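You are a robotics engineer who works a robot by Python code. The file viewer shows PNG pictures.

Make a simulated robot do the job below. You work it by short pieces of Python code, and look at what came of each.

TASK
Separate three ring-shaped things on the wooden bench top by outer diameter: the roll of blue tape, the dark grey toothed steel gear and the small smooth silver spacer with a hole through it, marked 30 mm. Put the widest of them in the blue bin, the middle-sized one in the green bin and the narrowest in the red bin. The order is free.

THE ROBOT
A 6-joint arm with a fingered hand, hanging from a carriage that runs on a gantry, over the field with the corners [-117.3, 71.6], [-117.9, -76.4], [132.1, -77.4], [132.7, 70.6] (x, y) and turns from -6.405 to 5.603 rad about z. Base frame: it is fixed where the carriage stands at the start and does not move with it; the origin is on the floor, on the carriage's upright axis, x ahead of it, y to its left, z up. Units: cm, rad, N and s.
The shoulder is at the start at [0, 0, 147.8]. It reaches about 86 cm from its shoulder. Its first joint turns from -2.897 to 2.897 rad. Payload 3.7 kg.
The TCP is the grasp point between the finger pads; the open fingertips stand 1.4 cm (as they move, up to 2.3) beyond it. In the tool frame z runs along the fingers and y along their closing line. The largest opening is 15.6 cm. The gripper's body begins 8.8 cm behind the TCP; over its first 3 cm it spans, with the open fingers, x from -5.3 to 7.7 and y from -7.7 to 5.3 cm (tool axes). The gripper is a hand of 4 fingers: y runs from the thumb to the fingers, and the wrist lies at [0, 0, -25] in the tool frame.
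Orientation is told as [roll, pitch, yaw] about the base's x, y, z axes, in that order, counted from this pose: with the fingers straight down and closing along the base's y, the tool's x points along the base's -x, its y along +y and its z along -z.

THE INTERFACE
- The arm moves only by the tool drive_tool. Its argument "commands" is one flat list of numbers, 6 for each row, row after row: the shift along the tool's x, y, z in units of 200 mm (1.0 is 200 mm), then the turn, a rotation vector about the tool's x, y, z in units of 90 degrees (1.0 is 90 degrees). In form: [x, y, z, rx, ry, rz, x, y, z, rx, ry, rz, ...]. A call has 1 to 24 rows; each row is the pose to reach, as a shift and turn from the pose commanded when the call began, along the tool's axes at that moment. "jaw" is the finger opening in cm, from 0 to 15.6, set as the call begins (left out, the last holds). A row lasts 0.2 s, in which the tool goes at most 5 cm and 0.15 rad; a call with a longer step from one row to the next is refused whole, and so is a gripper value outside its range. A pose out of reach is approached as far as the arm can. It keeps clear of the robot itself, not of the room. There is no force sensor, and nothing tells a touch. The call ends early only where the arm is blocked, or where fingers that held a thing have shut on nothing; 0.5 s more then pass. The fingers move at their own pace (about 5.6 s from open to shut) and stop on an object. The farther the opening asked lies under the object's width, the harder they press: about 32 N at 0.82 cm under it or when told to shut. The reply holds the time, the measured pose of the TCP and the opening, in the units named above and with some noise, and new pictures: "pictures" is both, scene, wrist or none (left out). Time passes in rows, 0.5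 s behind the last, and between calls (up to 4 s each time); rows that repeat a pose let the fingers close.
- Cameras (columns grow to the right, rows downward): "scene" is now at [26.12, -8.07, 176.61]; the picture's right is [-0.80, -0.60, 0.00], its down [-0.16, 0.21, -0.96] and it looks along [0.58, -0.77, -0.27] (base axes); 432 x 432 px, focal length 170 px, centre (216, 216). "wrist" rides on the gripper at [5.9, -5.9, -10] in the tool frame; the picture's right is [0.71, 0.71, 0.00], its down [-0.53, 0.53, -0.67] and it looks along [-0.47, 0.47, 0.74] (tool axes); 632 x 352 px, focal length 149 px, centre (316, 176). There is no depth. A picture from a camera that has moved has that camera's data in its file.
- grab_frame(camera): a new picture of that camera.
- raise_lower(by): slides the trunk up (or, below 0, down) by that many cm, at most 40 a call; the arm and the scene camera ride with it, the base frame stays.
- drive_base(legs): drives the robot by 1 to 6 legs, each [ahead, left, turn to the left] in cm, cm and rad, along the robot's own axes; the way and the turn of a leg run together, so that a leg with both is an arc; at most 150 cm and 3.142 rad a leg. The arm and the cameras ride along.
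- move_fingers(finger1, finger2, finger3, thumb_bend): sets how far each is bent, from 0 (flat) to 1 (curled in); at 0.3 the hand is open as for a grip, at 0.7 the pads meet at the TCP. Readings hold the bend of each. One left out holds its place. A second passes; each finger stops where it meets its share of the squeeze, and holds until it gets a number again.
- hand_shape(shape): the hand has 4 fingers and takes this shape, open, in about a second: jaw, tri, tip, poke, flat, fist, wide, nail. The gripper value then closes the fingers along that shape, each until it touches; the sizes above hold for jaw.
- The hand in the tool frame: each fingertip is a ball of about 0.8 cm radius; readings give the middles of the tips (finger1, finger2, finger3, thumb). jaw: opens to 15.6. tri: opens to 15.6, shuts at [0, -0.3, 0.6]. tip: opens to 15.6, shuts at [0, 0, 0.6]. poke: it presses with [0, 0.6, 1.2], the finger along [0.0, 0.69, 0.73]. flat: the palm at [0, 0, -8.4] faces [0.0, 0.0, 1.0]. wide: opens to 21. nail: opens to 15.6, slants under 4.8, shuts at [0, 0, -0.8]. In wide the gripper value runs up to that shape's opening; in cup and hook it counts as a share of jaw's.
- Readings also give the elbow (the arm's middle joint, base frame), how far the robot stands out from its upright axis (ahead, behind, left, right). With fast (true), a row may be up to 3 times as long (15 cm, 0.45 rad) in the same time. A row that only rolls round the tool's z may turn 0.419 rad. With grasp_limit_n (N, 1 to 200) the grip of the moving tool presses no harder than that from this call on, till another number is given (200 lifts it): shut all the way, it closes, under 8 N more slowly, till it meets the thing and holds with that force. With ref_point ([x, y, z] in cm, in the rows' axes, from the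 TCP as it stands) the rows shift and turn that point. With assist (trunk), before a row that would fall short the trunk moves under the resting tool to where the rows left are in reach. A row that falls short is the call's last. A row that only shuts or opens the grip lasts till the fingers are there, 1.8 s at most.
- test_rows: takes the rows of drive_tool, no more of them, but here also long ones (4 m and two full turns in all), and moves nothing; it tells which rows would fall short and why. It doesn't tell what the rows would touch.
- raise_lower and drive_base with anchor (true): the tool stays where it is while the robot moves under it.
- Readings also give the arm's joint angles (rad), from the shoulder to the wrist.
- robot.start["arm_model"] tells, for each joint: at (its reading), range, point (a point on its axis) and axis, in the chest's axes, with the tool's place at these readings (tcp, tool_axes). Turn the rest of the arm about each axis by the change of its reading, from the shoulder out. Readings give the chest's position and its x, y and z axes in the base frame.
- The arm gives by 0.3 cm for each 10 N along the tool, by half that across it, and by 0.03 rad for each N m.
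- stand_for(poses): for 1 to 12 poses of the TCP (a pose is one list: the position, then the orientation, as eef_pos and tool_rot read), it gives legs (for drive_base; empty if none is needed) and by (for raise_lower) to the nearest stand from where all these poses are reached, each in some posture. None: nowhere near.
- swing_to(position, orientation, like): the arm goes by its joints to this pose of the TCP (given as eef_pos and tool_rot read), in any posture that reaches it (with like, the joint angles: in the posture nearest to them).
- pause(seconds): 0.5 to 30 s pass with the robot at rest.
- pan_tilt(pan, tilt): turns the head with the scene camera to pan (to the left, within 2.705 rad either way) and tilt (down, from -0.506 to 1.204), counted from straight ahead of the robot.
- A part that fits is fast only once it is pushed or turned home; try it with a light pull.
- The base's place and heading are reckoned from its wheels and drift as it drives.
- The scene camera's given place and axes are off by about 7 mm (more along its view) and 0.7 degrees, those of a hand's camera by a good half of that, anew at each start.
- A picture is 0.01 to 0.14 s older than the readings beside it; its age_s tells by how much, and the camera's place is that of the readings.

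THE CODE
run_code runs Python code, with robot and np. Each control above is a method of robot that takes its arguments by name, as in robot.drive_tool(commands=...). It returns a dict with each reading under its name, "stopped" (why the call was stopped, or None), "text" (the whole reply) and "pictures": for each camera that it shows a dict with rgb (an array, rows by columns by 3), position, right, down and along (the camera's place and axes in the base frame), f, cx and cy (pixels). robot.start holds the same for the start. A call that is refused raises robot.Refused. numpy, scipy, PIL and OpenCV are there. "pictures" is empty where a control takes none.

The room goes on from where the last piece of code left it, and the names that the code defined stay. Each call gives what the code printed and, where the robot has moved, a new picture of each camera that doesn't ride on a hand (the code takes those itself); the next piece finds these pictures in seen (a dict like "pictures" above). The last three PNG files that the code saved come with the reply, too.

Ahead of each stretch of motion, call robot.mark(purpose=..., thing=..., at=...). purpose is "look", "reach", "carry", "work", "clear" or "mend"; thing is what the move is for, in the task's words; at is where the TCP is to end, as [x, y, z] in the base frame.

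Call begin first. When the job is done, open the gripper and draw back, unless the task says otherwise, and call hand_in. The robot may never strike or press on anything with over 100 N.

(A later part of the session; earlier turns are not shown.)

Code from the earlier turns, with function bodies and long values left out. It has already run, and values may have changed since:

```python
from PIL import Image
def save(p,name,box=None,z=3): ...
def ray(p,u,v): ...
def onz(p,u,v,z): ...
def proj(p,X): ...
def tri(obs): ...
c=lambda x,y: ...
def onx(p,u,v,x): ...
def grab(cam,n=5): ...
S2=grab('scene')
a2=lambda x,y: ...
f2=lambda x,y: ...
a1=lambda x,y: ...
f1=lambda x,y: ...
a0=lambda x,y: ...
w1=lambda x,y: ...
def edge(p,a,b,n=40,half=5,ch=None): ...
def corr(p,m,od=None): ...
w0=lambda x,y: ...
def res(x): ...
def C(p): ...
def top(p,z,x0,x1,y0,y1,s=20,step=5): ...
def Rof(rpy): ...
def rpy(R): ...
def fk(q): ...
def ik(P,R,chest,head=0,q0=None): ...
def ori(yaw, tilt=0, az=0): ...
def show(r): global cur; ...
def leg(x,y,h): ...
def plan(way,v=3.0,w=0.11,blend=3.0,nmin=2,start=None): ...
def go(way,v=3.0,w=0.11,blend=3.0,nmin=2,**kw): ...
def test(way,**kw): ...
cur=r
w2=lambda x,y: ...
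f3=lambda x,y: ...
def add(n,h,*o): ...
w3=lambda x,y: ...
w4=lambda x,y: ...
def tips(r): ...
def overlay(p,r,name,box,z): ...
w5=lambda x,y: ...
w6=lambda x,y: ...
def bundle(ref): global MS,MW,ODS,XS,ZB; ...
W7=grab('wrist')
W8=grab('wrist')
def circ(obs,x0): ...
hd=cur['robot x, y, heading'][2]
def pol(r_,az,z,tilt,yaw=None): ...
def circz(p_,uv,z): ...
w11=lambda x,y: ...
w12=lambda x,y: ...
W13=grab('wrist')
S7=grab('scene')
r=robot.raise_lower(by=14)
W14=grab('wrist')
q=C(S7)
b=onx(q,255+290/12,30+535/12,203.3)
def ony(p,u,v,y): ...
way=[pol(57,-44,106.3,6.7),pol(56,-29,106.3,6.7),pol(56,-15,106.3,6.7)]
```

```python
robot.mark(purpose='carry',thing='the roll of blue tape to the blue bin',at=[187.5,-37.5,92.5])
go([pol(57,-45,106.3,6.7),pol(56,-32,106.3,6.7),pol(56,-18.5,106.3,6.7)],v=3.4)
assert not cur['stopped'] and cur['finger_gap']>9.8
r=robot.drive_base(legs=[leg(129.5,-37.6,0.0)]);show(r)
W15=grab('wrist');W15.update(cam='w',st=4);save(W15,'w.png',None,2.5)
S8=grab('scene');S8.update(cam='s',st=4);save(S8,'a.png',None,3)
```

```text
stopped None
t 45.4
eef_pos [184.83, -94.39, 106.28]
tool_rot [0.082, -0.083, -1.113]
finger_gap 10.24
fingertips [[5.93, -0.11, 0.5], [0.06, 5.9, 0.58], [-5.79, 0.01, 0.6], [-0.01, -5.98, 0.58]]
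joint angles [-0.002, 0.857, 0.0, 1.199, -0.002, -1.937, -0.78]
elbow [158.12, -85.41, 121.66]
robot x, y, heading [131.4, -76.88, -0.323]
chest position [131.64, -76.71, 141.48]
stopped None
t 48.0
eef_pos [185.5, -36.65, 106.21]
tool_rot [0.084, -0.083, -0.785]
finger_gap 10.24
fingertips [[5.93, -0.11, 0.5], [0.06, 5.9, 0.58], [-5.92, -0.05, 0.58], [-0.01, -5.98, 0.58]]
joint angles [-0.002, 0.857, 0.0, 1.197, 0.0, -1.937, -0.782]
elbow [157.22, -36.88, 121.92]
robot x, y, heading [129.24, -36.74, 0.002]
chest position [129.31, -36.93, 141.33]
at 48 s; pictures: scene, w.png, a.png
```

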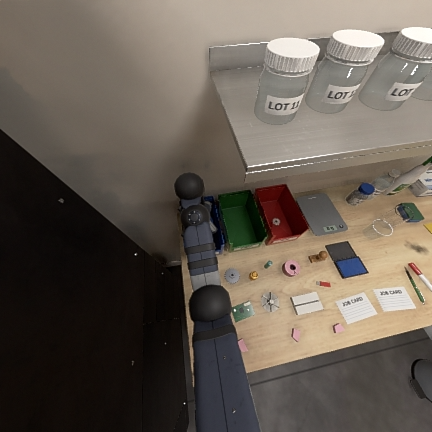

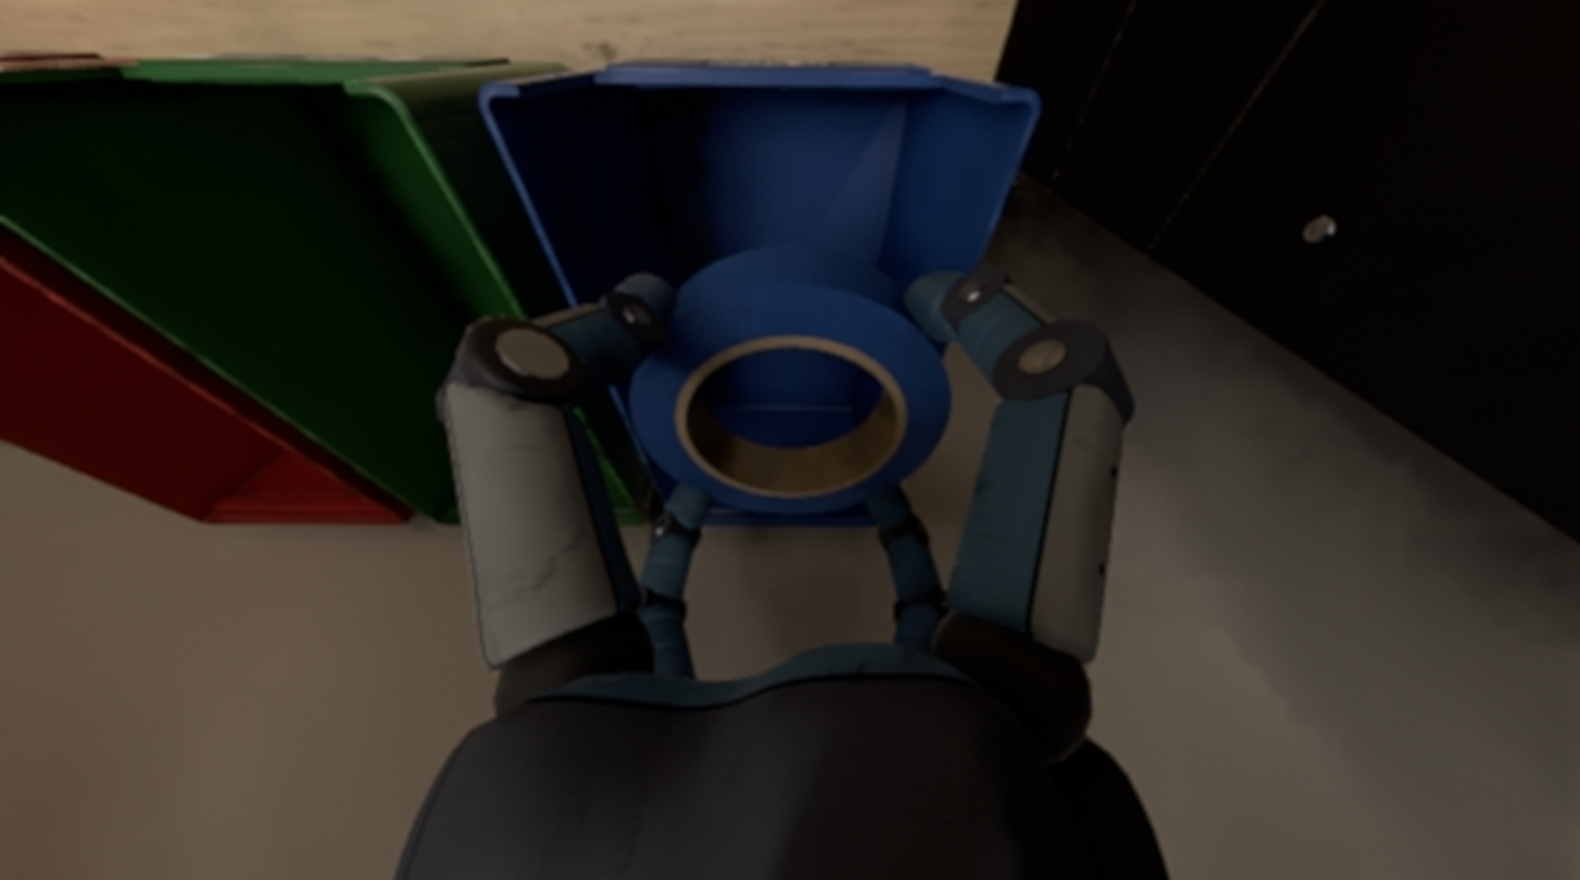

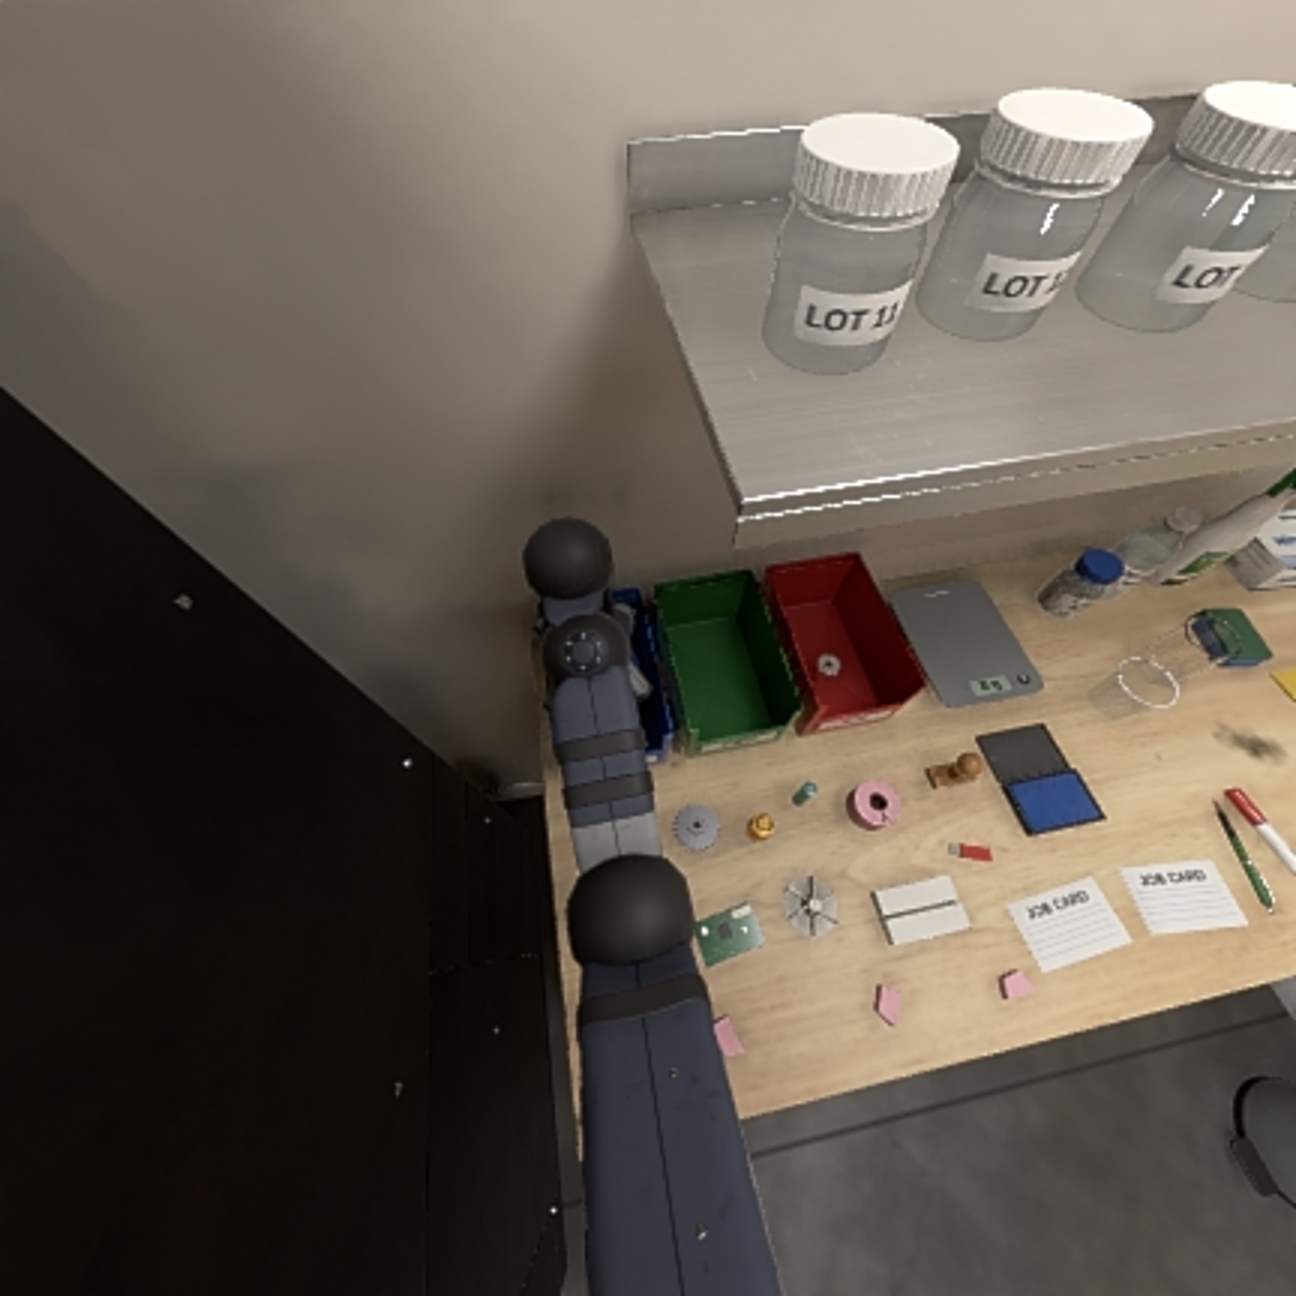

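```python
q=C(W15)
print('rim inner',[onz(q,u/2.5,v/2.5,102.4) for u,v in [(490,108),(1030,108),(569,280),(972,260)]])
print('lip',[onz(q,u/2.5,v/2.5,96.2) for u,v in [(620,84),(920,88)]])
print('floor edge',[onz(q,u/2.5,v/2.5,90.4) for u,v in [(905,108),(882,255),(853,408)]])
q7=C(W7);print('red floor',[onz(q7,u/2.5,v/2.5,90.4) for u,v in [(908,130),(878,335),(652,120),(688,335)]])
q8=C(W8);print('red floor',[onz(q8,u/2.5,v/2.5,90.4) for u,v in [(985,150),(935,320),(570,150),(625,340)]])
Rt=Rof(cur['tool_rot']);Pt=np.array(cur['eef_pos'])
def intool(q,u,v,axis,val):
    o,d=ray(q,u/2.5,v/2.5);o=Rt.T@(o-Pt);d=Rt.T@d;return o+d*(val-o[axis])/d[axis]
for hw in (0.8,0.95,1.1):
    print(hw,'cap',intool(q,1041,355,1,-hw),intool(q,532,350,0,hw),'outer',intool(q,1135,405,1,hw),intool(q,438,400,0,-hw),'capedge',intool(q,1100,335,1,-hw),intool(q,470,335,0,hw))
save(S8,'a.png',(165,165,245,265),10)
im=Image.fromarray(np.clip((W15['rgb']/255)**0.55*255,0,255).astype(np.uint8)).crop((160,10,480,280)).resize((1280,1080),Image.BICUBIC);im.save('w.png')
im=Image.fromarray(np.clip((W8['rgb']/255)**0.5*255,0,255).astype(np.uint8)).resize((1580,880),Image.BICUBIC);im.save('b.png')
```

```text
rim inner [array([176.9 , -44.96, 102.4 ]), array([176.86, -30.37, 102.4 ]), array([181.62, -44.92, 102.4 ]), array([180.87, -30.45, 102.4 ])]
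lip [array([176.95, -43.34,  96.2 ]), array([177.03, -31.87,  96.2 ])]
floor edge [array([178.31, -30.96,  90.4 ]), array([185.59, -30.77,  90.4 ]), array([199.5 , -30.88,  90.4 ])]
red floor [array([178.15, -65.2 ,  90.4 ]), array([189.52, -64.93,  90.4 ]), array([177.79, -78.39,  90.4 ]), array([189.59, -78.67,  90.4 ])]
red floor [array([178.46, -64.68,  90.4 ]), array([184.36, -64.79,  90.4 ]), array([178.52, -78.54,  90.4 ]), array([185.39, -78.7 ,  90.4 ])]
0.8 cap [ 7.14 -0.8  -4.52] [ 0.8  -7.47 -4.76] outer [ 7.85  0.8  -5.22] [-0.8  -8.17 -5.38] capedge [ 7.93 -0.8  -4.86] [ 0.8  -8.19 -5.21]
0.95 cap [ 7.11 -0.95 -4.68] [ 0.95 -7.44 -4.92] outer [ 7.88  0.95 -5.11] [-0.95 -8.2  -5.26] capedge [ 7.89 -0.95 -5.02] [ 0.95 -8.14 -5.36]
1.1 cap [ 7.09 -1.1  -4.85] [ 1.1  -7.41 -5.08] outer [ 7.92  1.1  -5.  ] [-1.1  -8.24 -5.15] capedge [ 7.85 -1.1  -5.17] [ 1.1  -8.09 -5.51]
at 48 s; pictures: a.png, w.png, b.png
```

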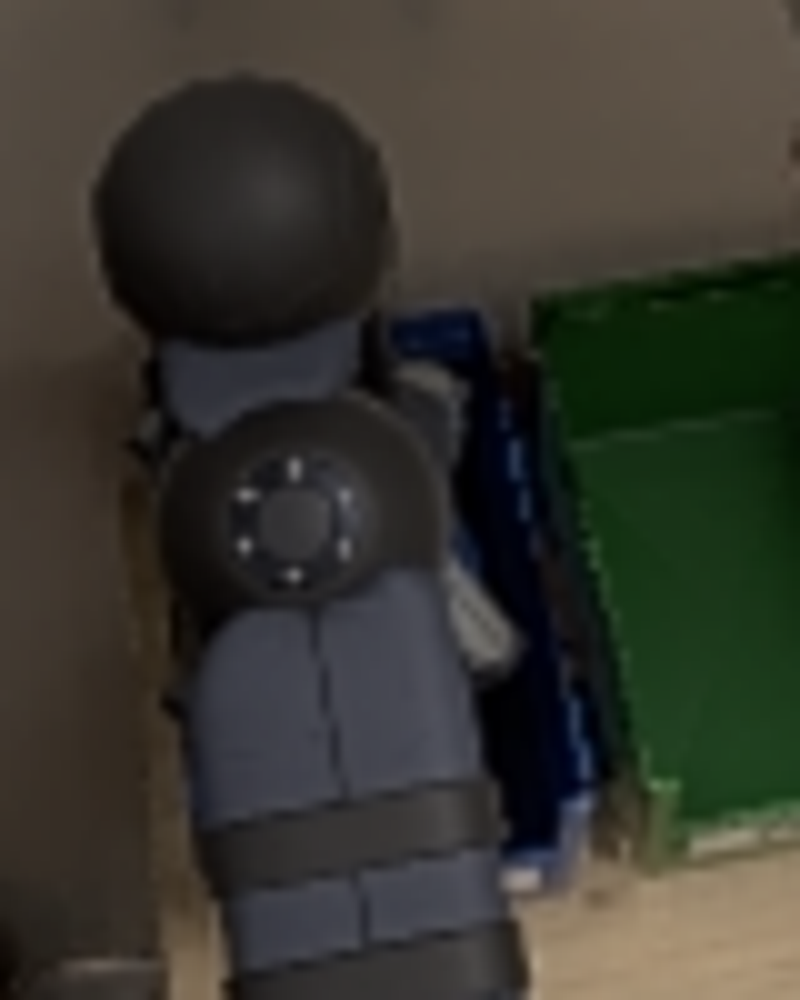

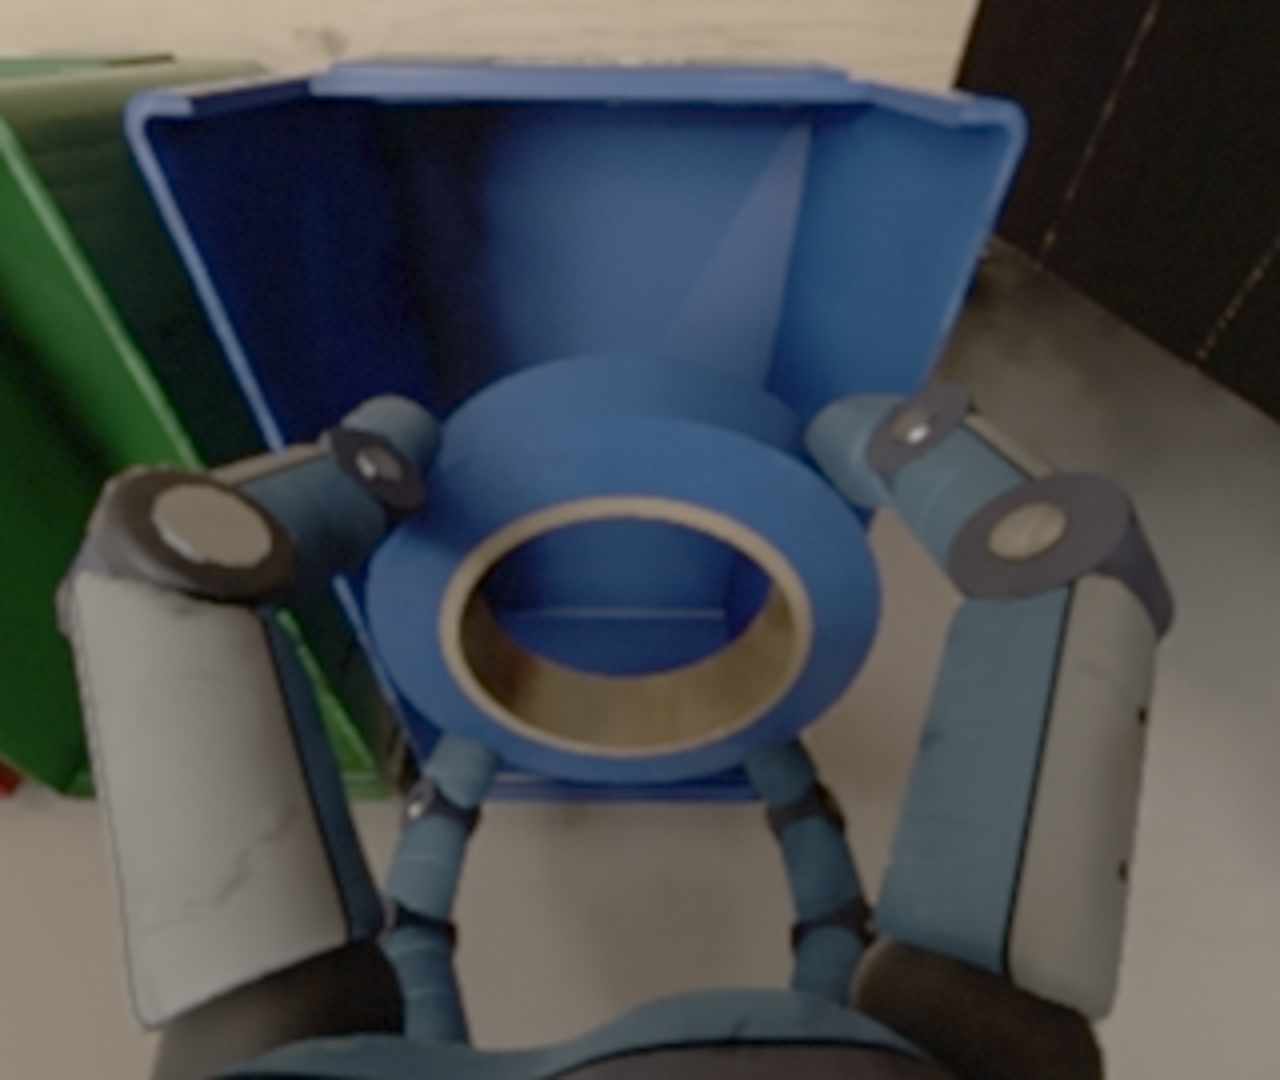

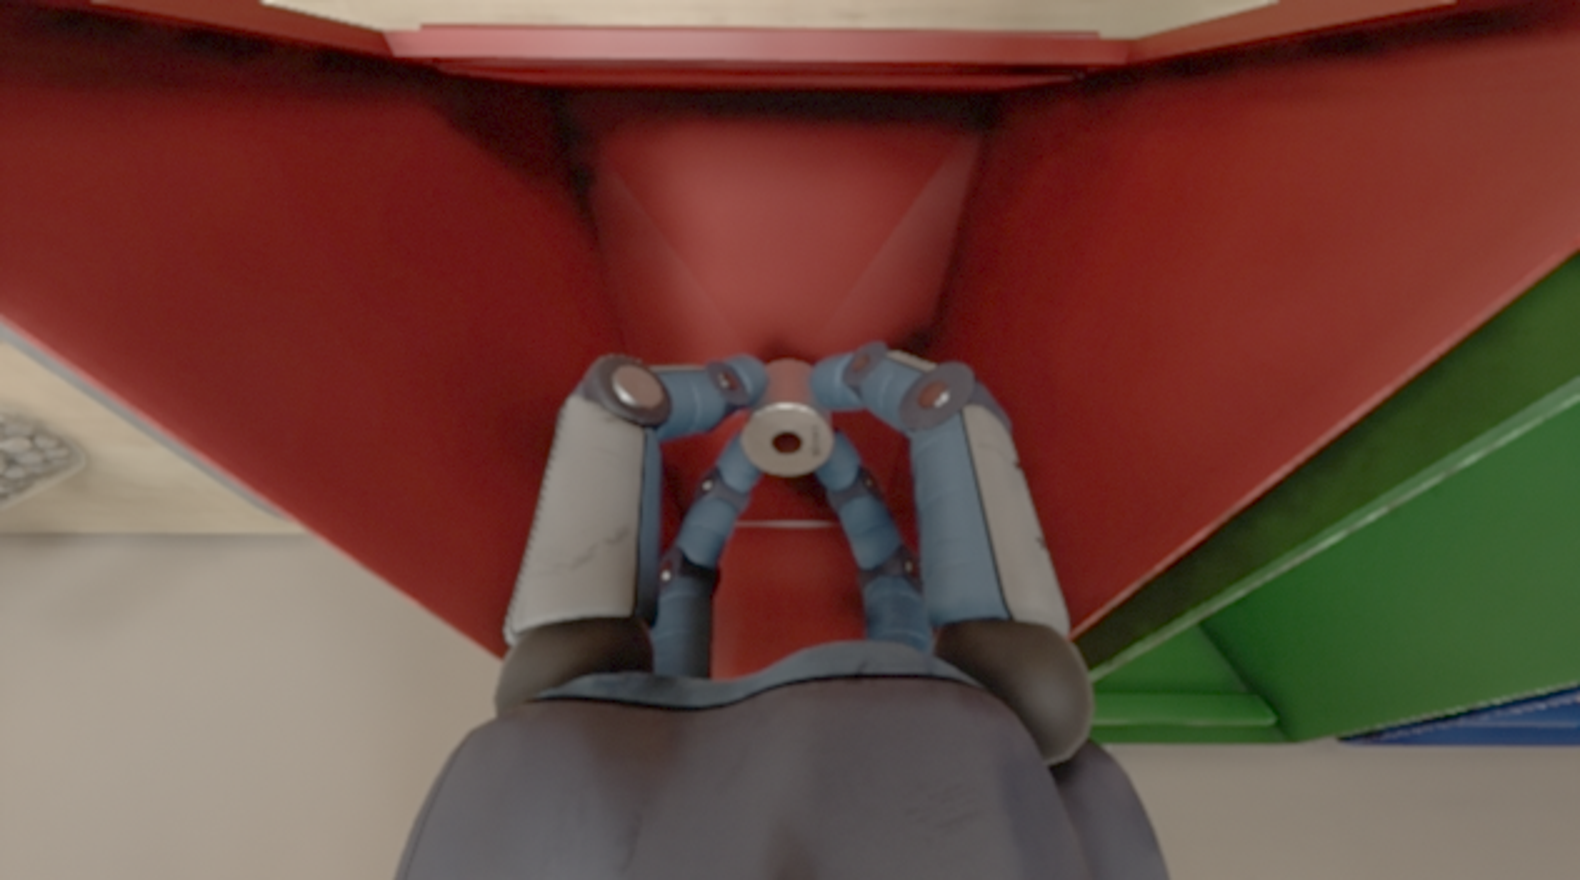

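```python
robot.mark(purpose='carry',thing='the roll of blue tape to the blue bin',at=[186.6,-37.6,92.5])
go([([186.6,-37.6,104.5],ori(-45,6.7,0)),([186.6,-37.6,99.2],ori(-45,6.7,0))],v=1.6,blend=1.5)
W16=grab('wrist');W16.update(cam='w',st=4)
def gsave(p,name,g=0.55,z=2.5):
    Image.fromarray(np.clip((p['rgb']/255)**g*255,0,255).astype(np.uint8)).resize((int(632*z),int(352*z)),Image.BICUBIC).save(name)
gsave(W16,'w.png')
qq=C(W16);qq['rgb']=(qq['rgb']/255)**.55*255
top(qq,102.4,174,190,-48,-27,50,1).save('a.png')
```

```text
stopped None
t 49.9
eef_pos [186.49, -37.64, 99.28]
tool_rot [0.084, -0.082, -0.785]
finger_gap 10.24
fingertips [[5.93, -0.11, 0.5], [0.06, 5.9, 0.58], [-5.92, -0.05, 0.58], [-0.01, -5.98, 0.58]]
joint angles [0.016, 0.838, 0.0, 0.972, 0.019, -1.691, -0.817]
elbow [156.81, -37.55, 121.28]
robot x, y, heading [129.24, -36.7, 0.002]
chest position [129.3, -36.89, 141.33]
at 50 s; pictures: scene, w.png, a.png
```

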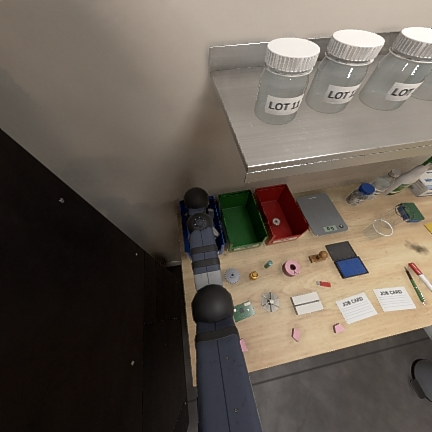

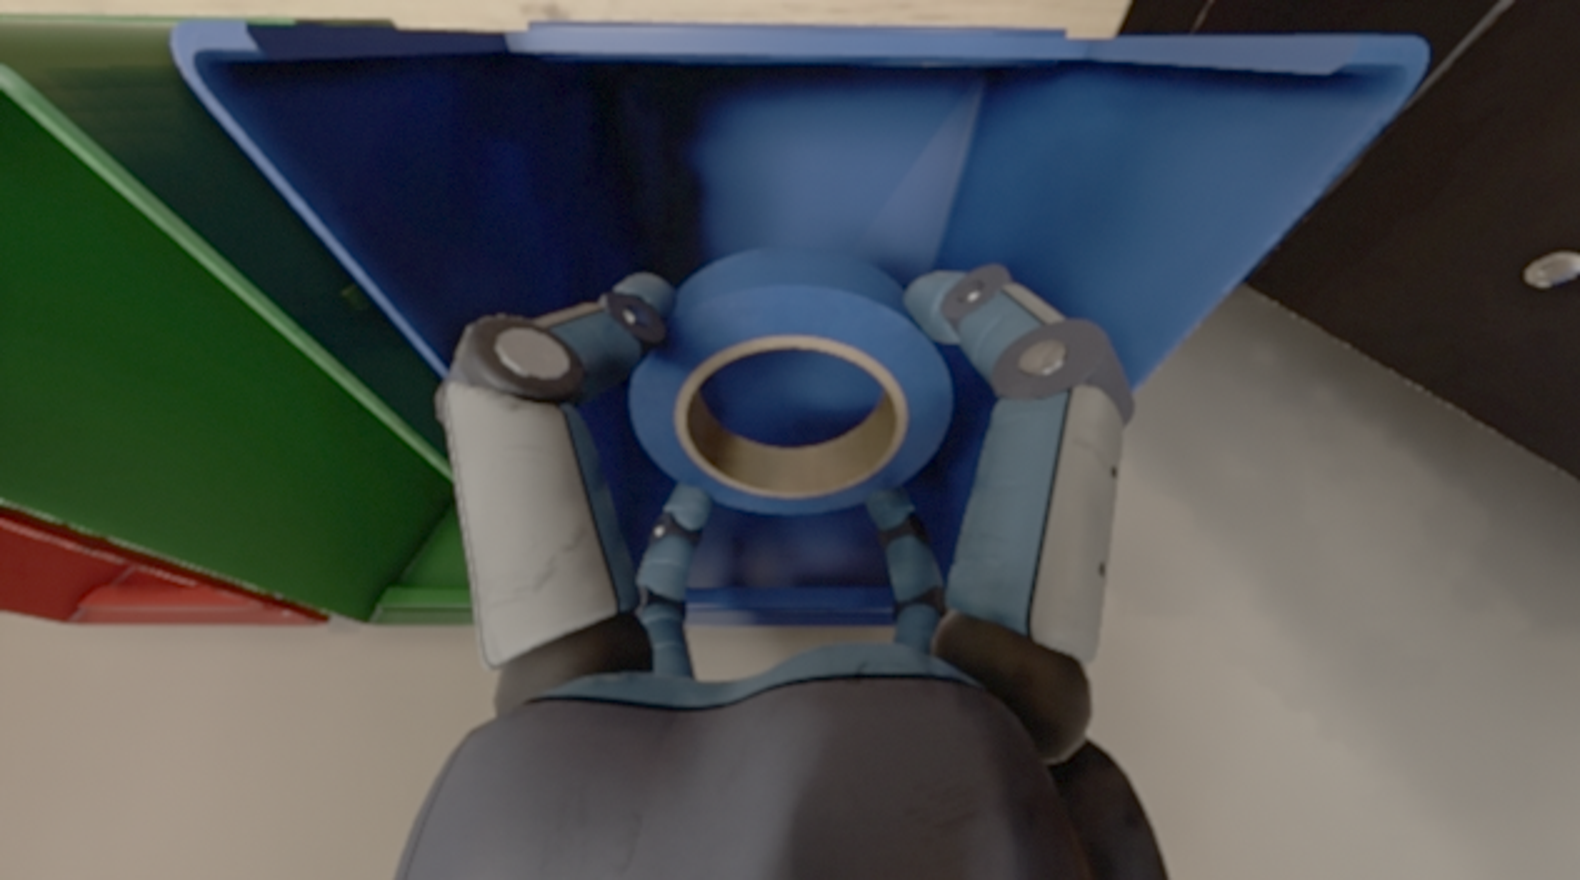

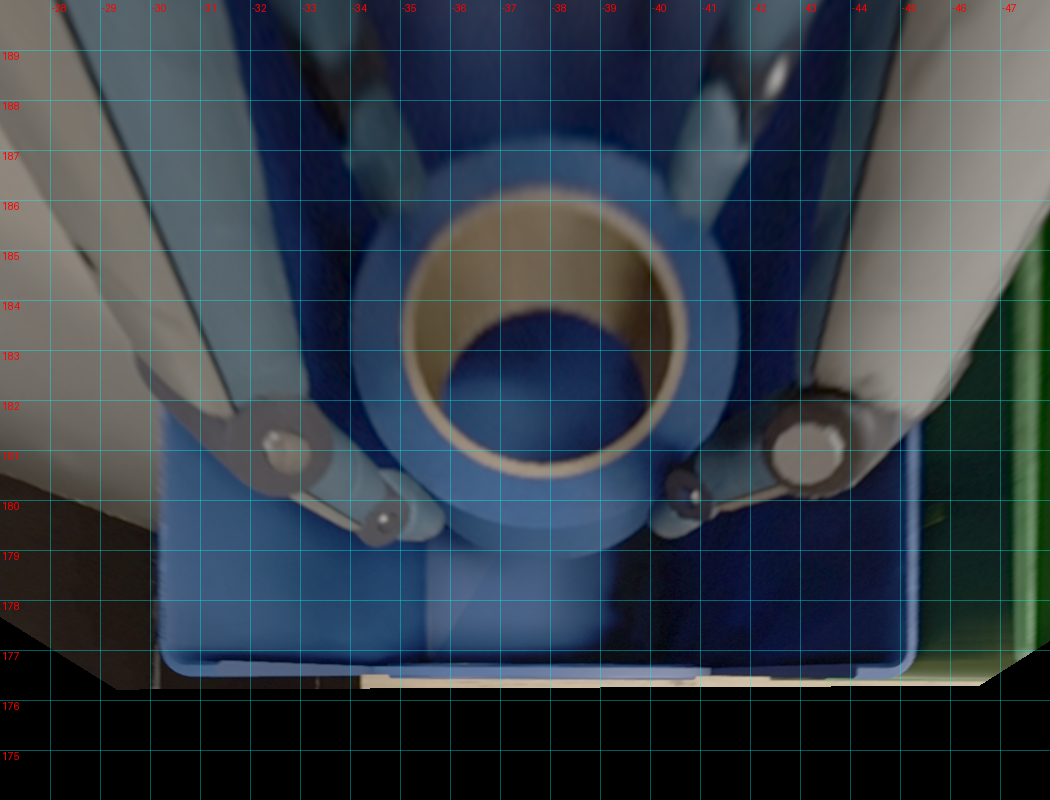

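```python
go([([186.5,-37.47,98],ori(-45,6.7,0)),([186.5,-37.47,92.55],ori(-45,6.7,0))],v=1.1,blend=0.8)
W17=grab('wrist');gsave(W17,'w.png')
```

```text
stopped None
t 51.9
eef_pos [186.49, -37.43, 92.59]
tool_rot [0.083, -0.085, -0.798]
finger_gap 10.24
fingertips [[5.93, -0.11, 0.5], [0.06, 5.9, 0.58], [-5.92, -0.05, 0.58], [-0.01, -5.98, 0.58]]
joint angles [0.012, 0.846, 0.0, 0.702, 0.0, -1.431, -0.787]
elbow [156.99, -37.33, 121.54]
robot x, y, heading [129.23, -36.7, 0.002]
chest position [129.32, -36.88, 141.34]
at 52 s; pictures: scene, w.png
```

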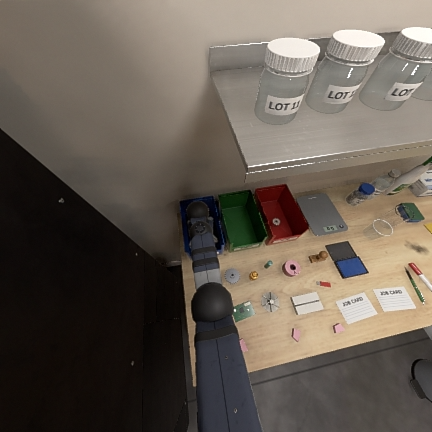

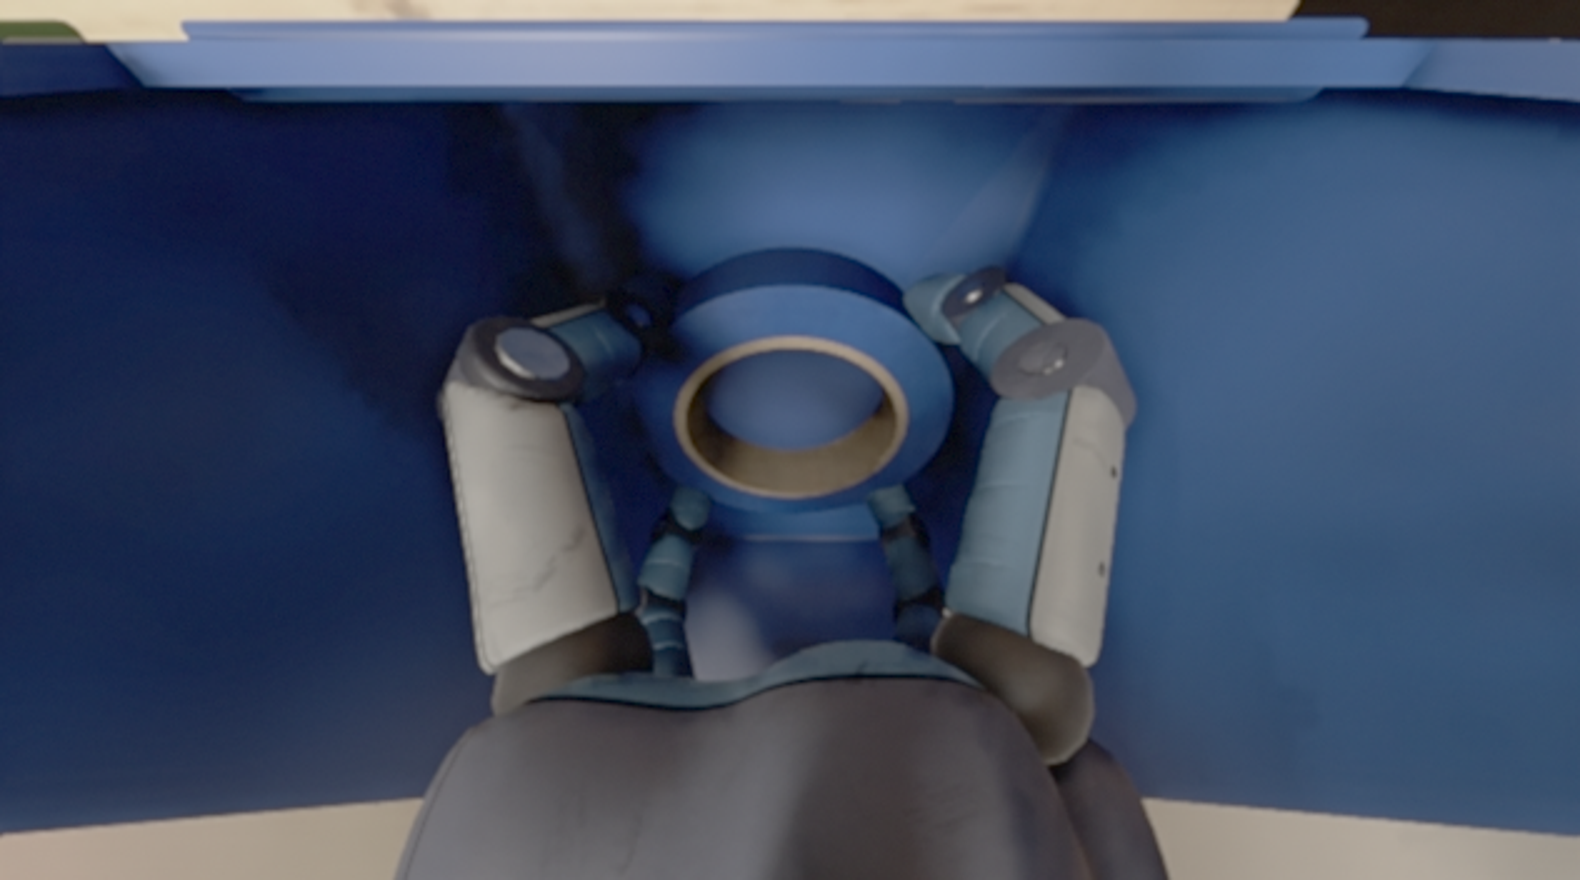

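```python
robot.mark(purpose='clear',thing='the roll of blue tape',at=[186.5,-37.45,106])
r=robot.drive_tool(commands=[0.]*6,jaw=12.0);show(r)
assert cur['finger_gap']>11.5
go([([186.5,-37.45,106.2],ori(-45,6.7,0))],v=2.0)
W18=grab('wrist');gsave(W18,'w.png',0.7)
```

```text
stopped None
t 53.3
eef_pos [186.51, -37.59, 92.5]
tool_rot [0.083, -0.083, -0.798]
finger_gap 11.86
fingertips [[6.9, 0.05, 0.64], [-0.04, 6.82, 0.58], [-6.75, -0.01, 0.59], [0.03, -6.86, 0.56]]
joint angles [0.014, 0.848, 0.0, 0.696, -0.01, -1.428, -0.778]
elbow [156.99, -37.33, 121.54]
robot x, y, heading [129.23, -36.7, 0.002]
chest position [129.31, -36.89, 141.33]
stopped None
t 55.4
eef_pos [186.4, -37.43, 106.34]
tool_rot [0.082, -0.079, -0.787]
finger_gap 12.0
fingertips [[6.73, -0.01, 0.61], [-0.04, 6.82, 0.58], [-6.75, -0.01, 0.59], [0.03, -6.86, 0.56]]
joint angles [0.01, 0.897, 0.0, 1.115, 0.01, -1.899, -0.805]
elbow [157.92, -36.75, 123.11]
robot x, y, heading [129.23, -36.7, 0.002]
chest position [129.31, -36.89, 141.33]
at 55 s; pictures: scene, w.png
```

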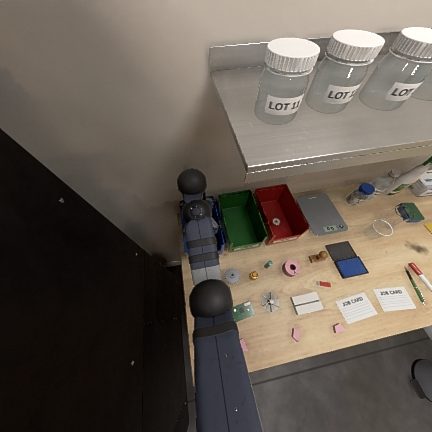

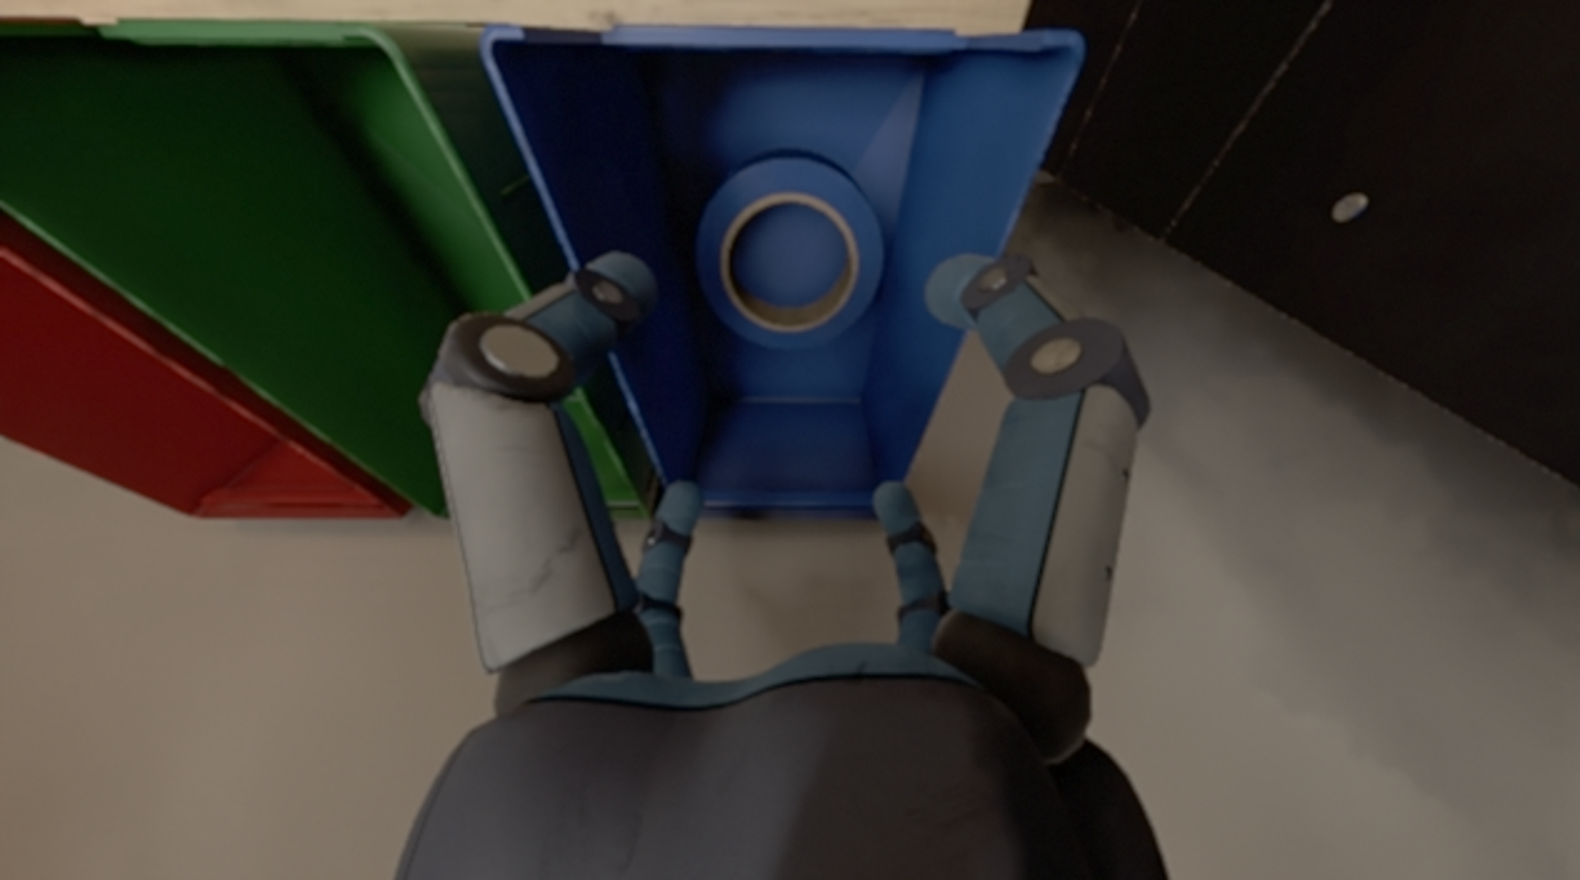

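```python
robot.mark(purpose='reach',thing='the dark grey gear',at=[167.1,-46.7,91.7])
r=robot.drive_base(legs=[leg(113.3,-46.0,0.0)]);show(r)
W19=grab('wrist');W19.update(cam='w',st=5);gsave(W19,'w.png',0.8)
top(C(W19),91,155,180,-64,-30,36,1).save('a.png')
```

```text
stopped None
t 56.8
eef_pos [170.41, -47.09, 106.16]
tool_rot [0.082, -0.077, -0.792]
finger_gap 12.0
fingertips [[6.73, -0.01, 0.61], [-0.04, 6.82, 0.58], [-6.75, -0.01, 0.59], [0.03, -6.86, 0.56]]
joint angles [0.01, 0.899, 0.0, 1.11, 0.012, -1.895, -0.805]
elbow [142.19, -46.54, 123.0]
robot x, y, heading [113.83, -46.32, 0.004]
chest position [113.33, -46.42, 141.41]
at 57 s; pictures: scene, w.png, a.png
```

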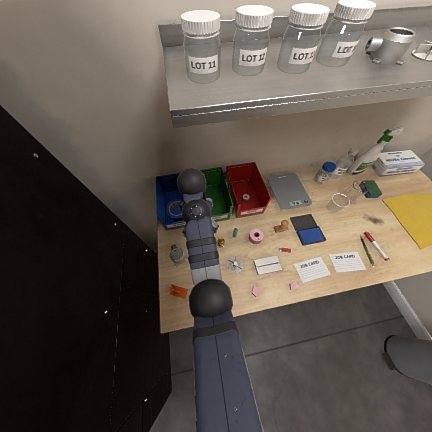

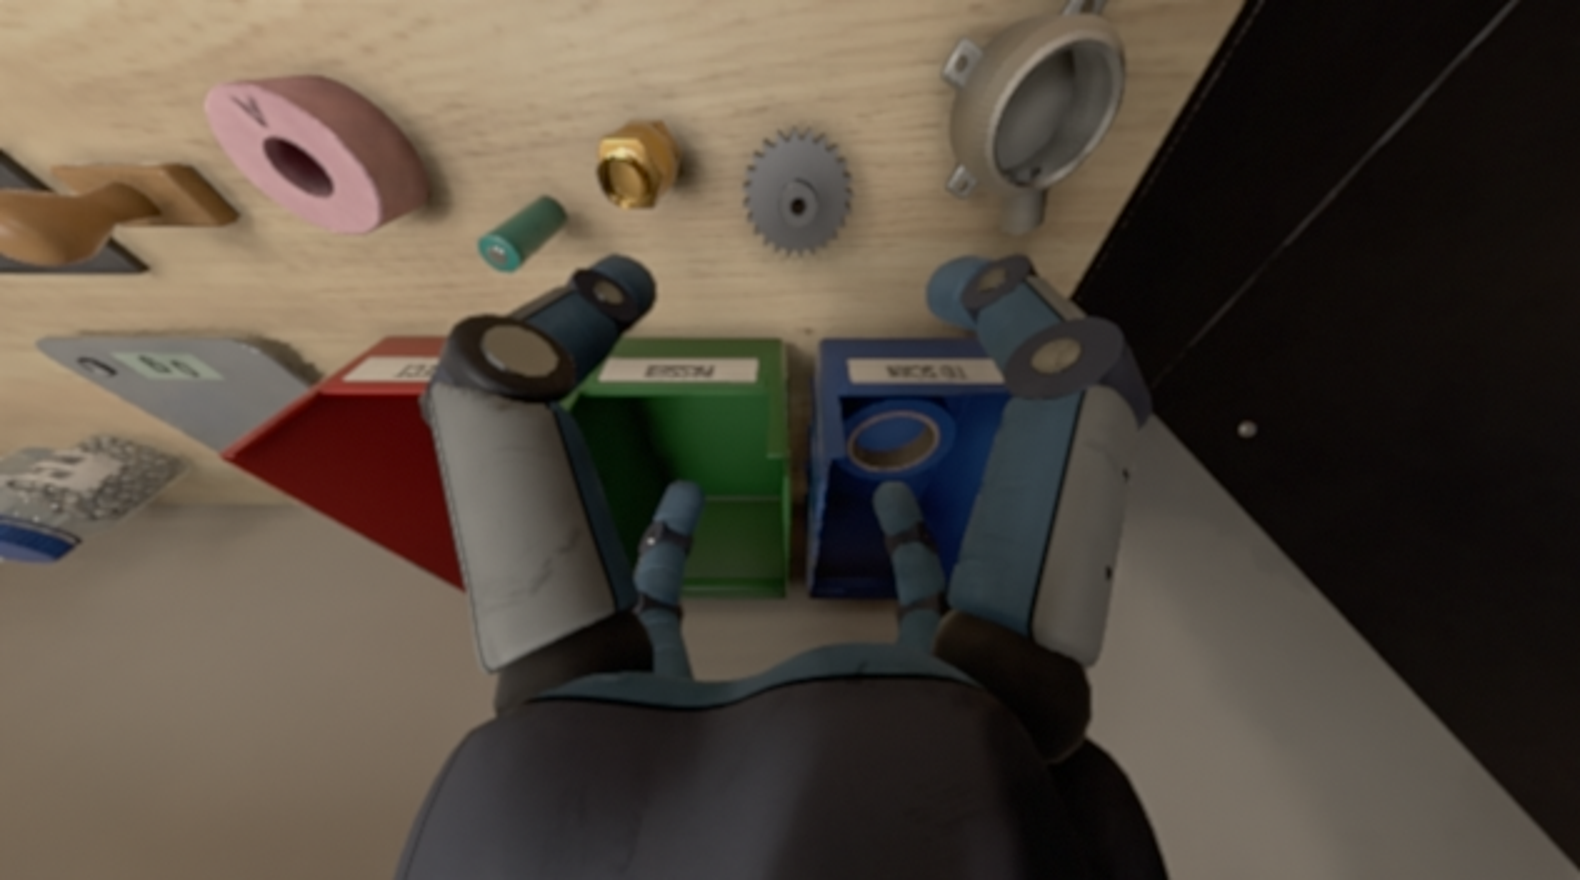

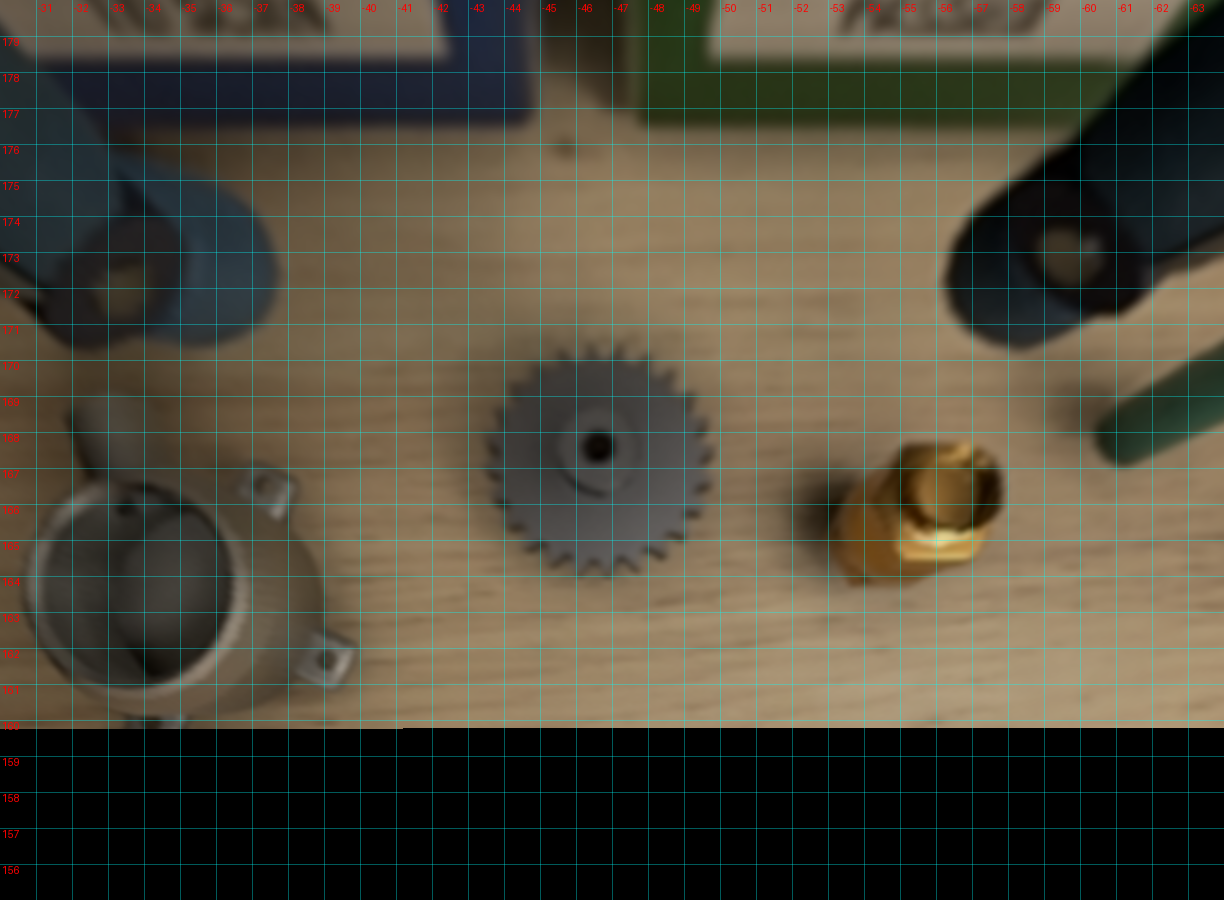

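```python
way=[([167.25,-46.6,102.5],ori(-50)),([167.25,-46.6,94.5],ori(-50))]
rows,_=plan(way,v=1.8,w=0.06);t_=robot.test_rows(commands=[float(a) for a in rows.ravel()])['text'];print(len(rows),t_)
assert t_.startswith('every')
robot.mark(purpose='reach',thing='the dark grey gear',at=[167.25,-46.6,91.4])
go(way,v=1.8,w=0.06,jaw=8.2)
W20=grab('wrist');W20.update(cam='w',st=5);gsave(W20,'w.png',0.8)
top(C(W20),91,159,177,-57,-37,50,1).save('a.png')
```

```text
10 every row is in reach
fingertips at the last pose, as now bent (base frame): [[163.0, -41.3, 94.0], [172.6, -42.1, 94.0], [171.7, -51.7, 94.0], [162.2, -50.8, 94.0]]
stopped None
t 59.2
eef_pos [167.31, -46.52, 94.55]
tool_rot [0.001, -0.005, -0.871]
finger_gap 8.14
fingertips [[4.87, -0.03, 0.7], [-0.05, 4.85, 0.67], [-4.94, 0.02, 0.68], [0.0, -4.94, 0.61]]
joint angles [0.003, 0.82, 0.0, 0.838, -0.019, -1.655, -0.684]
elbow [140.63, -46.62, 120.76]
robot x, y, heading [113.85, -46.31, 0.004]
chest position [113.44, -46.36, 141.35]
at 59 s; pictures: scene, w.png, a.png
```

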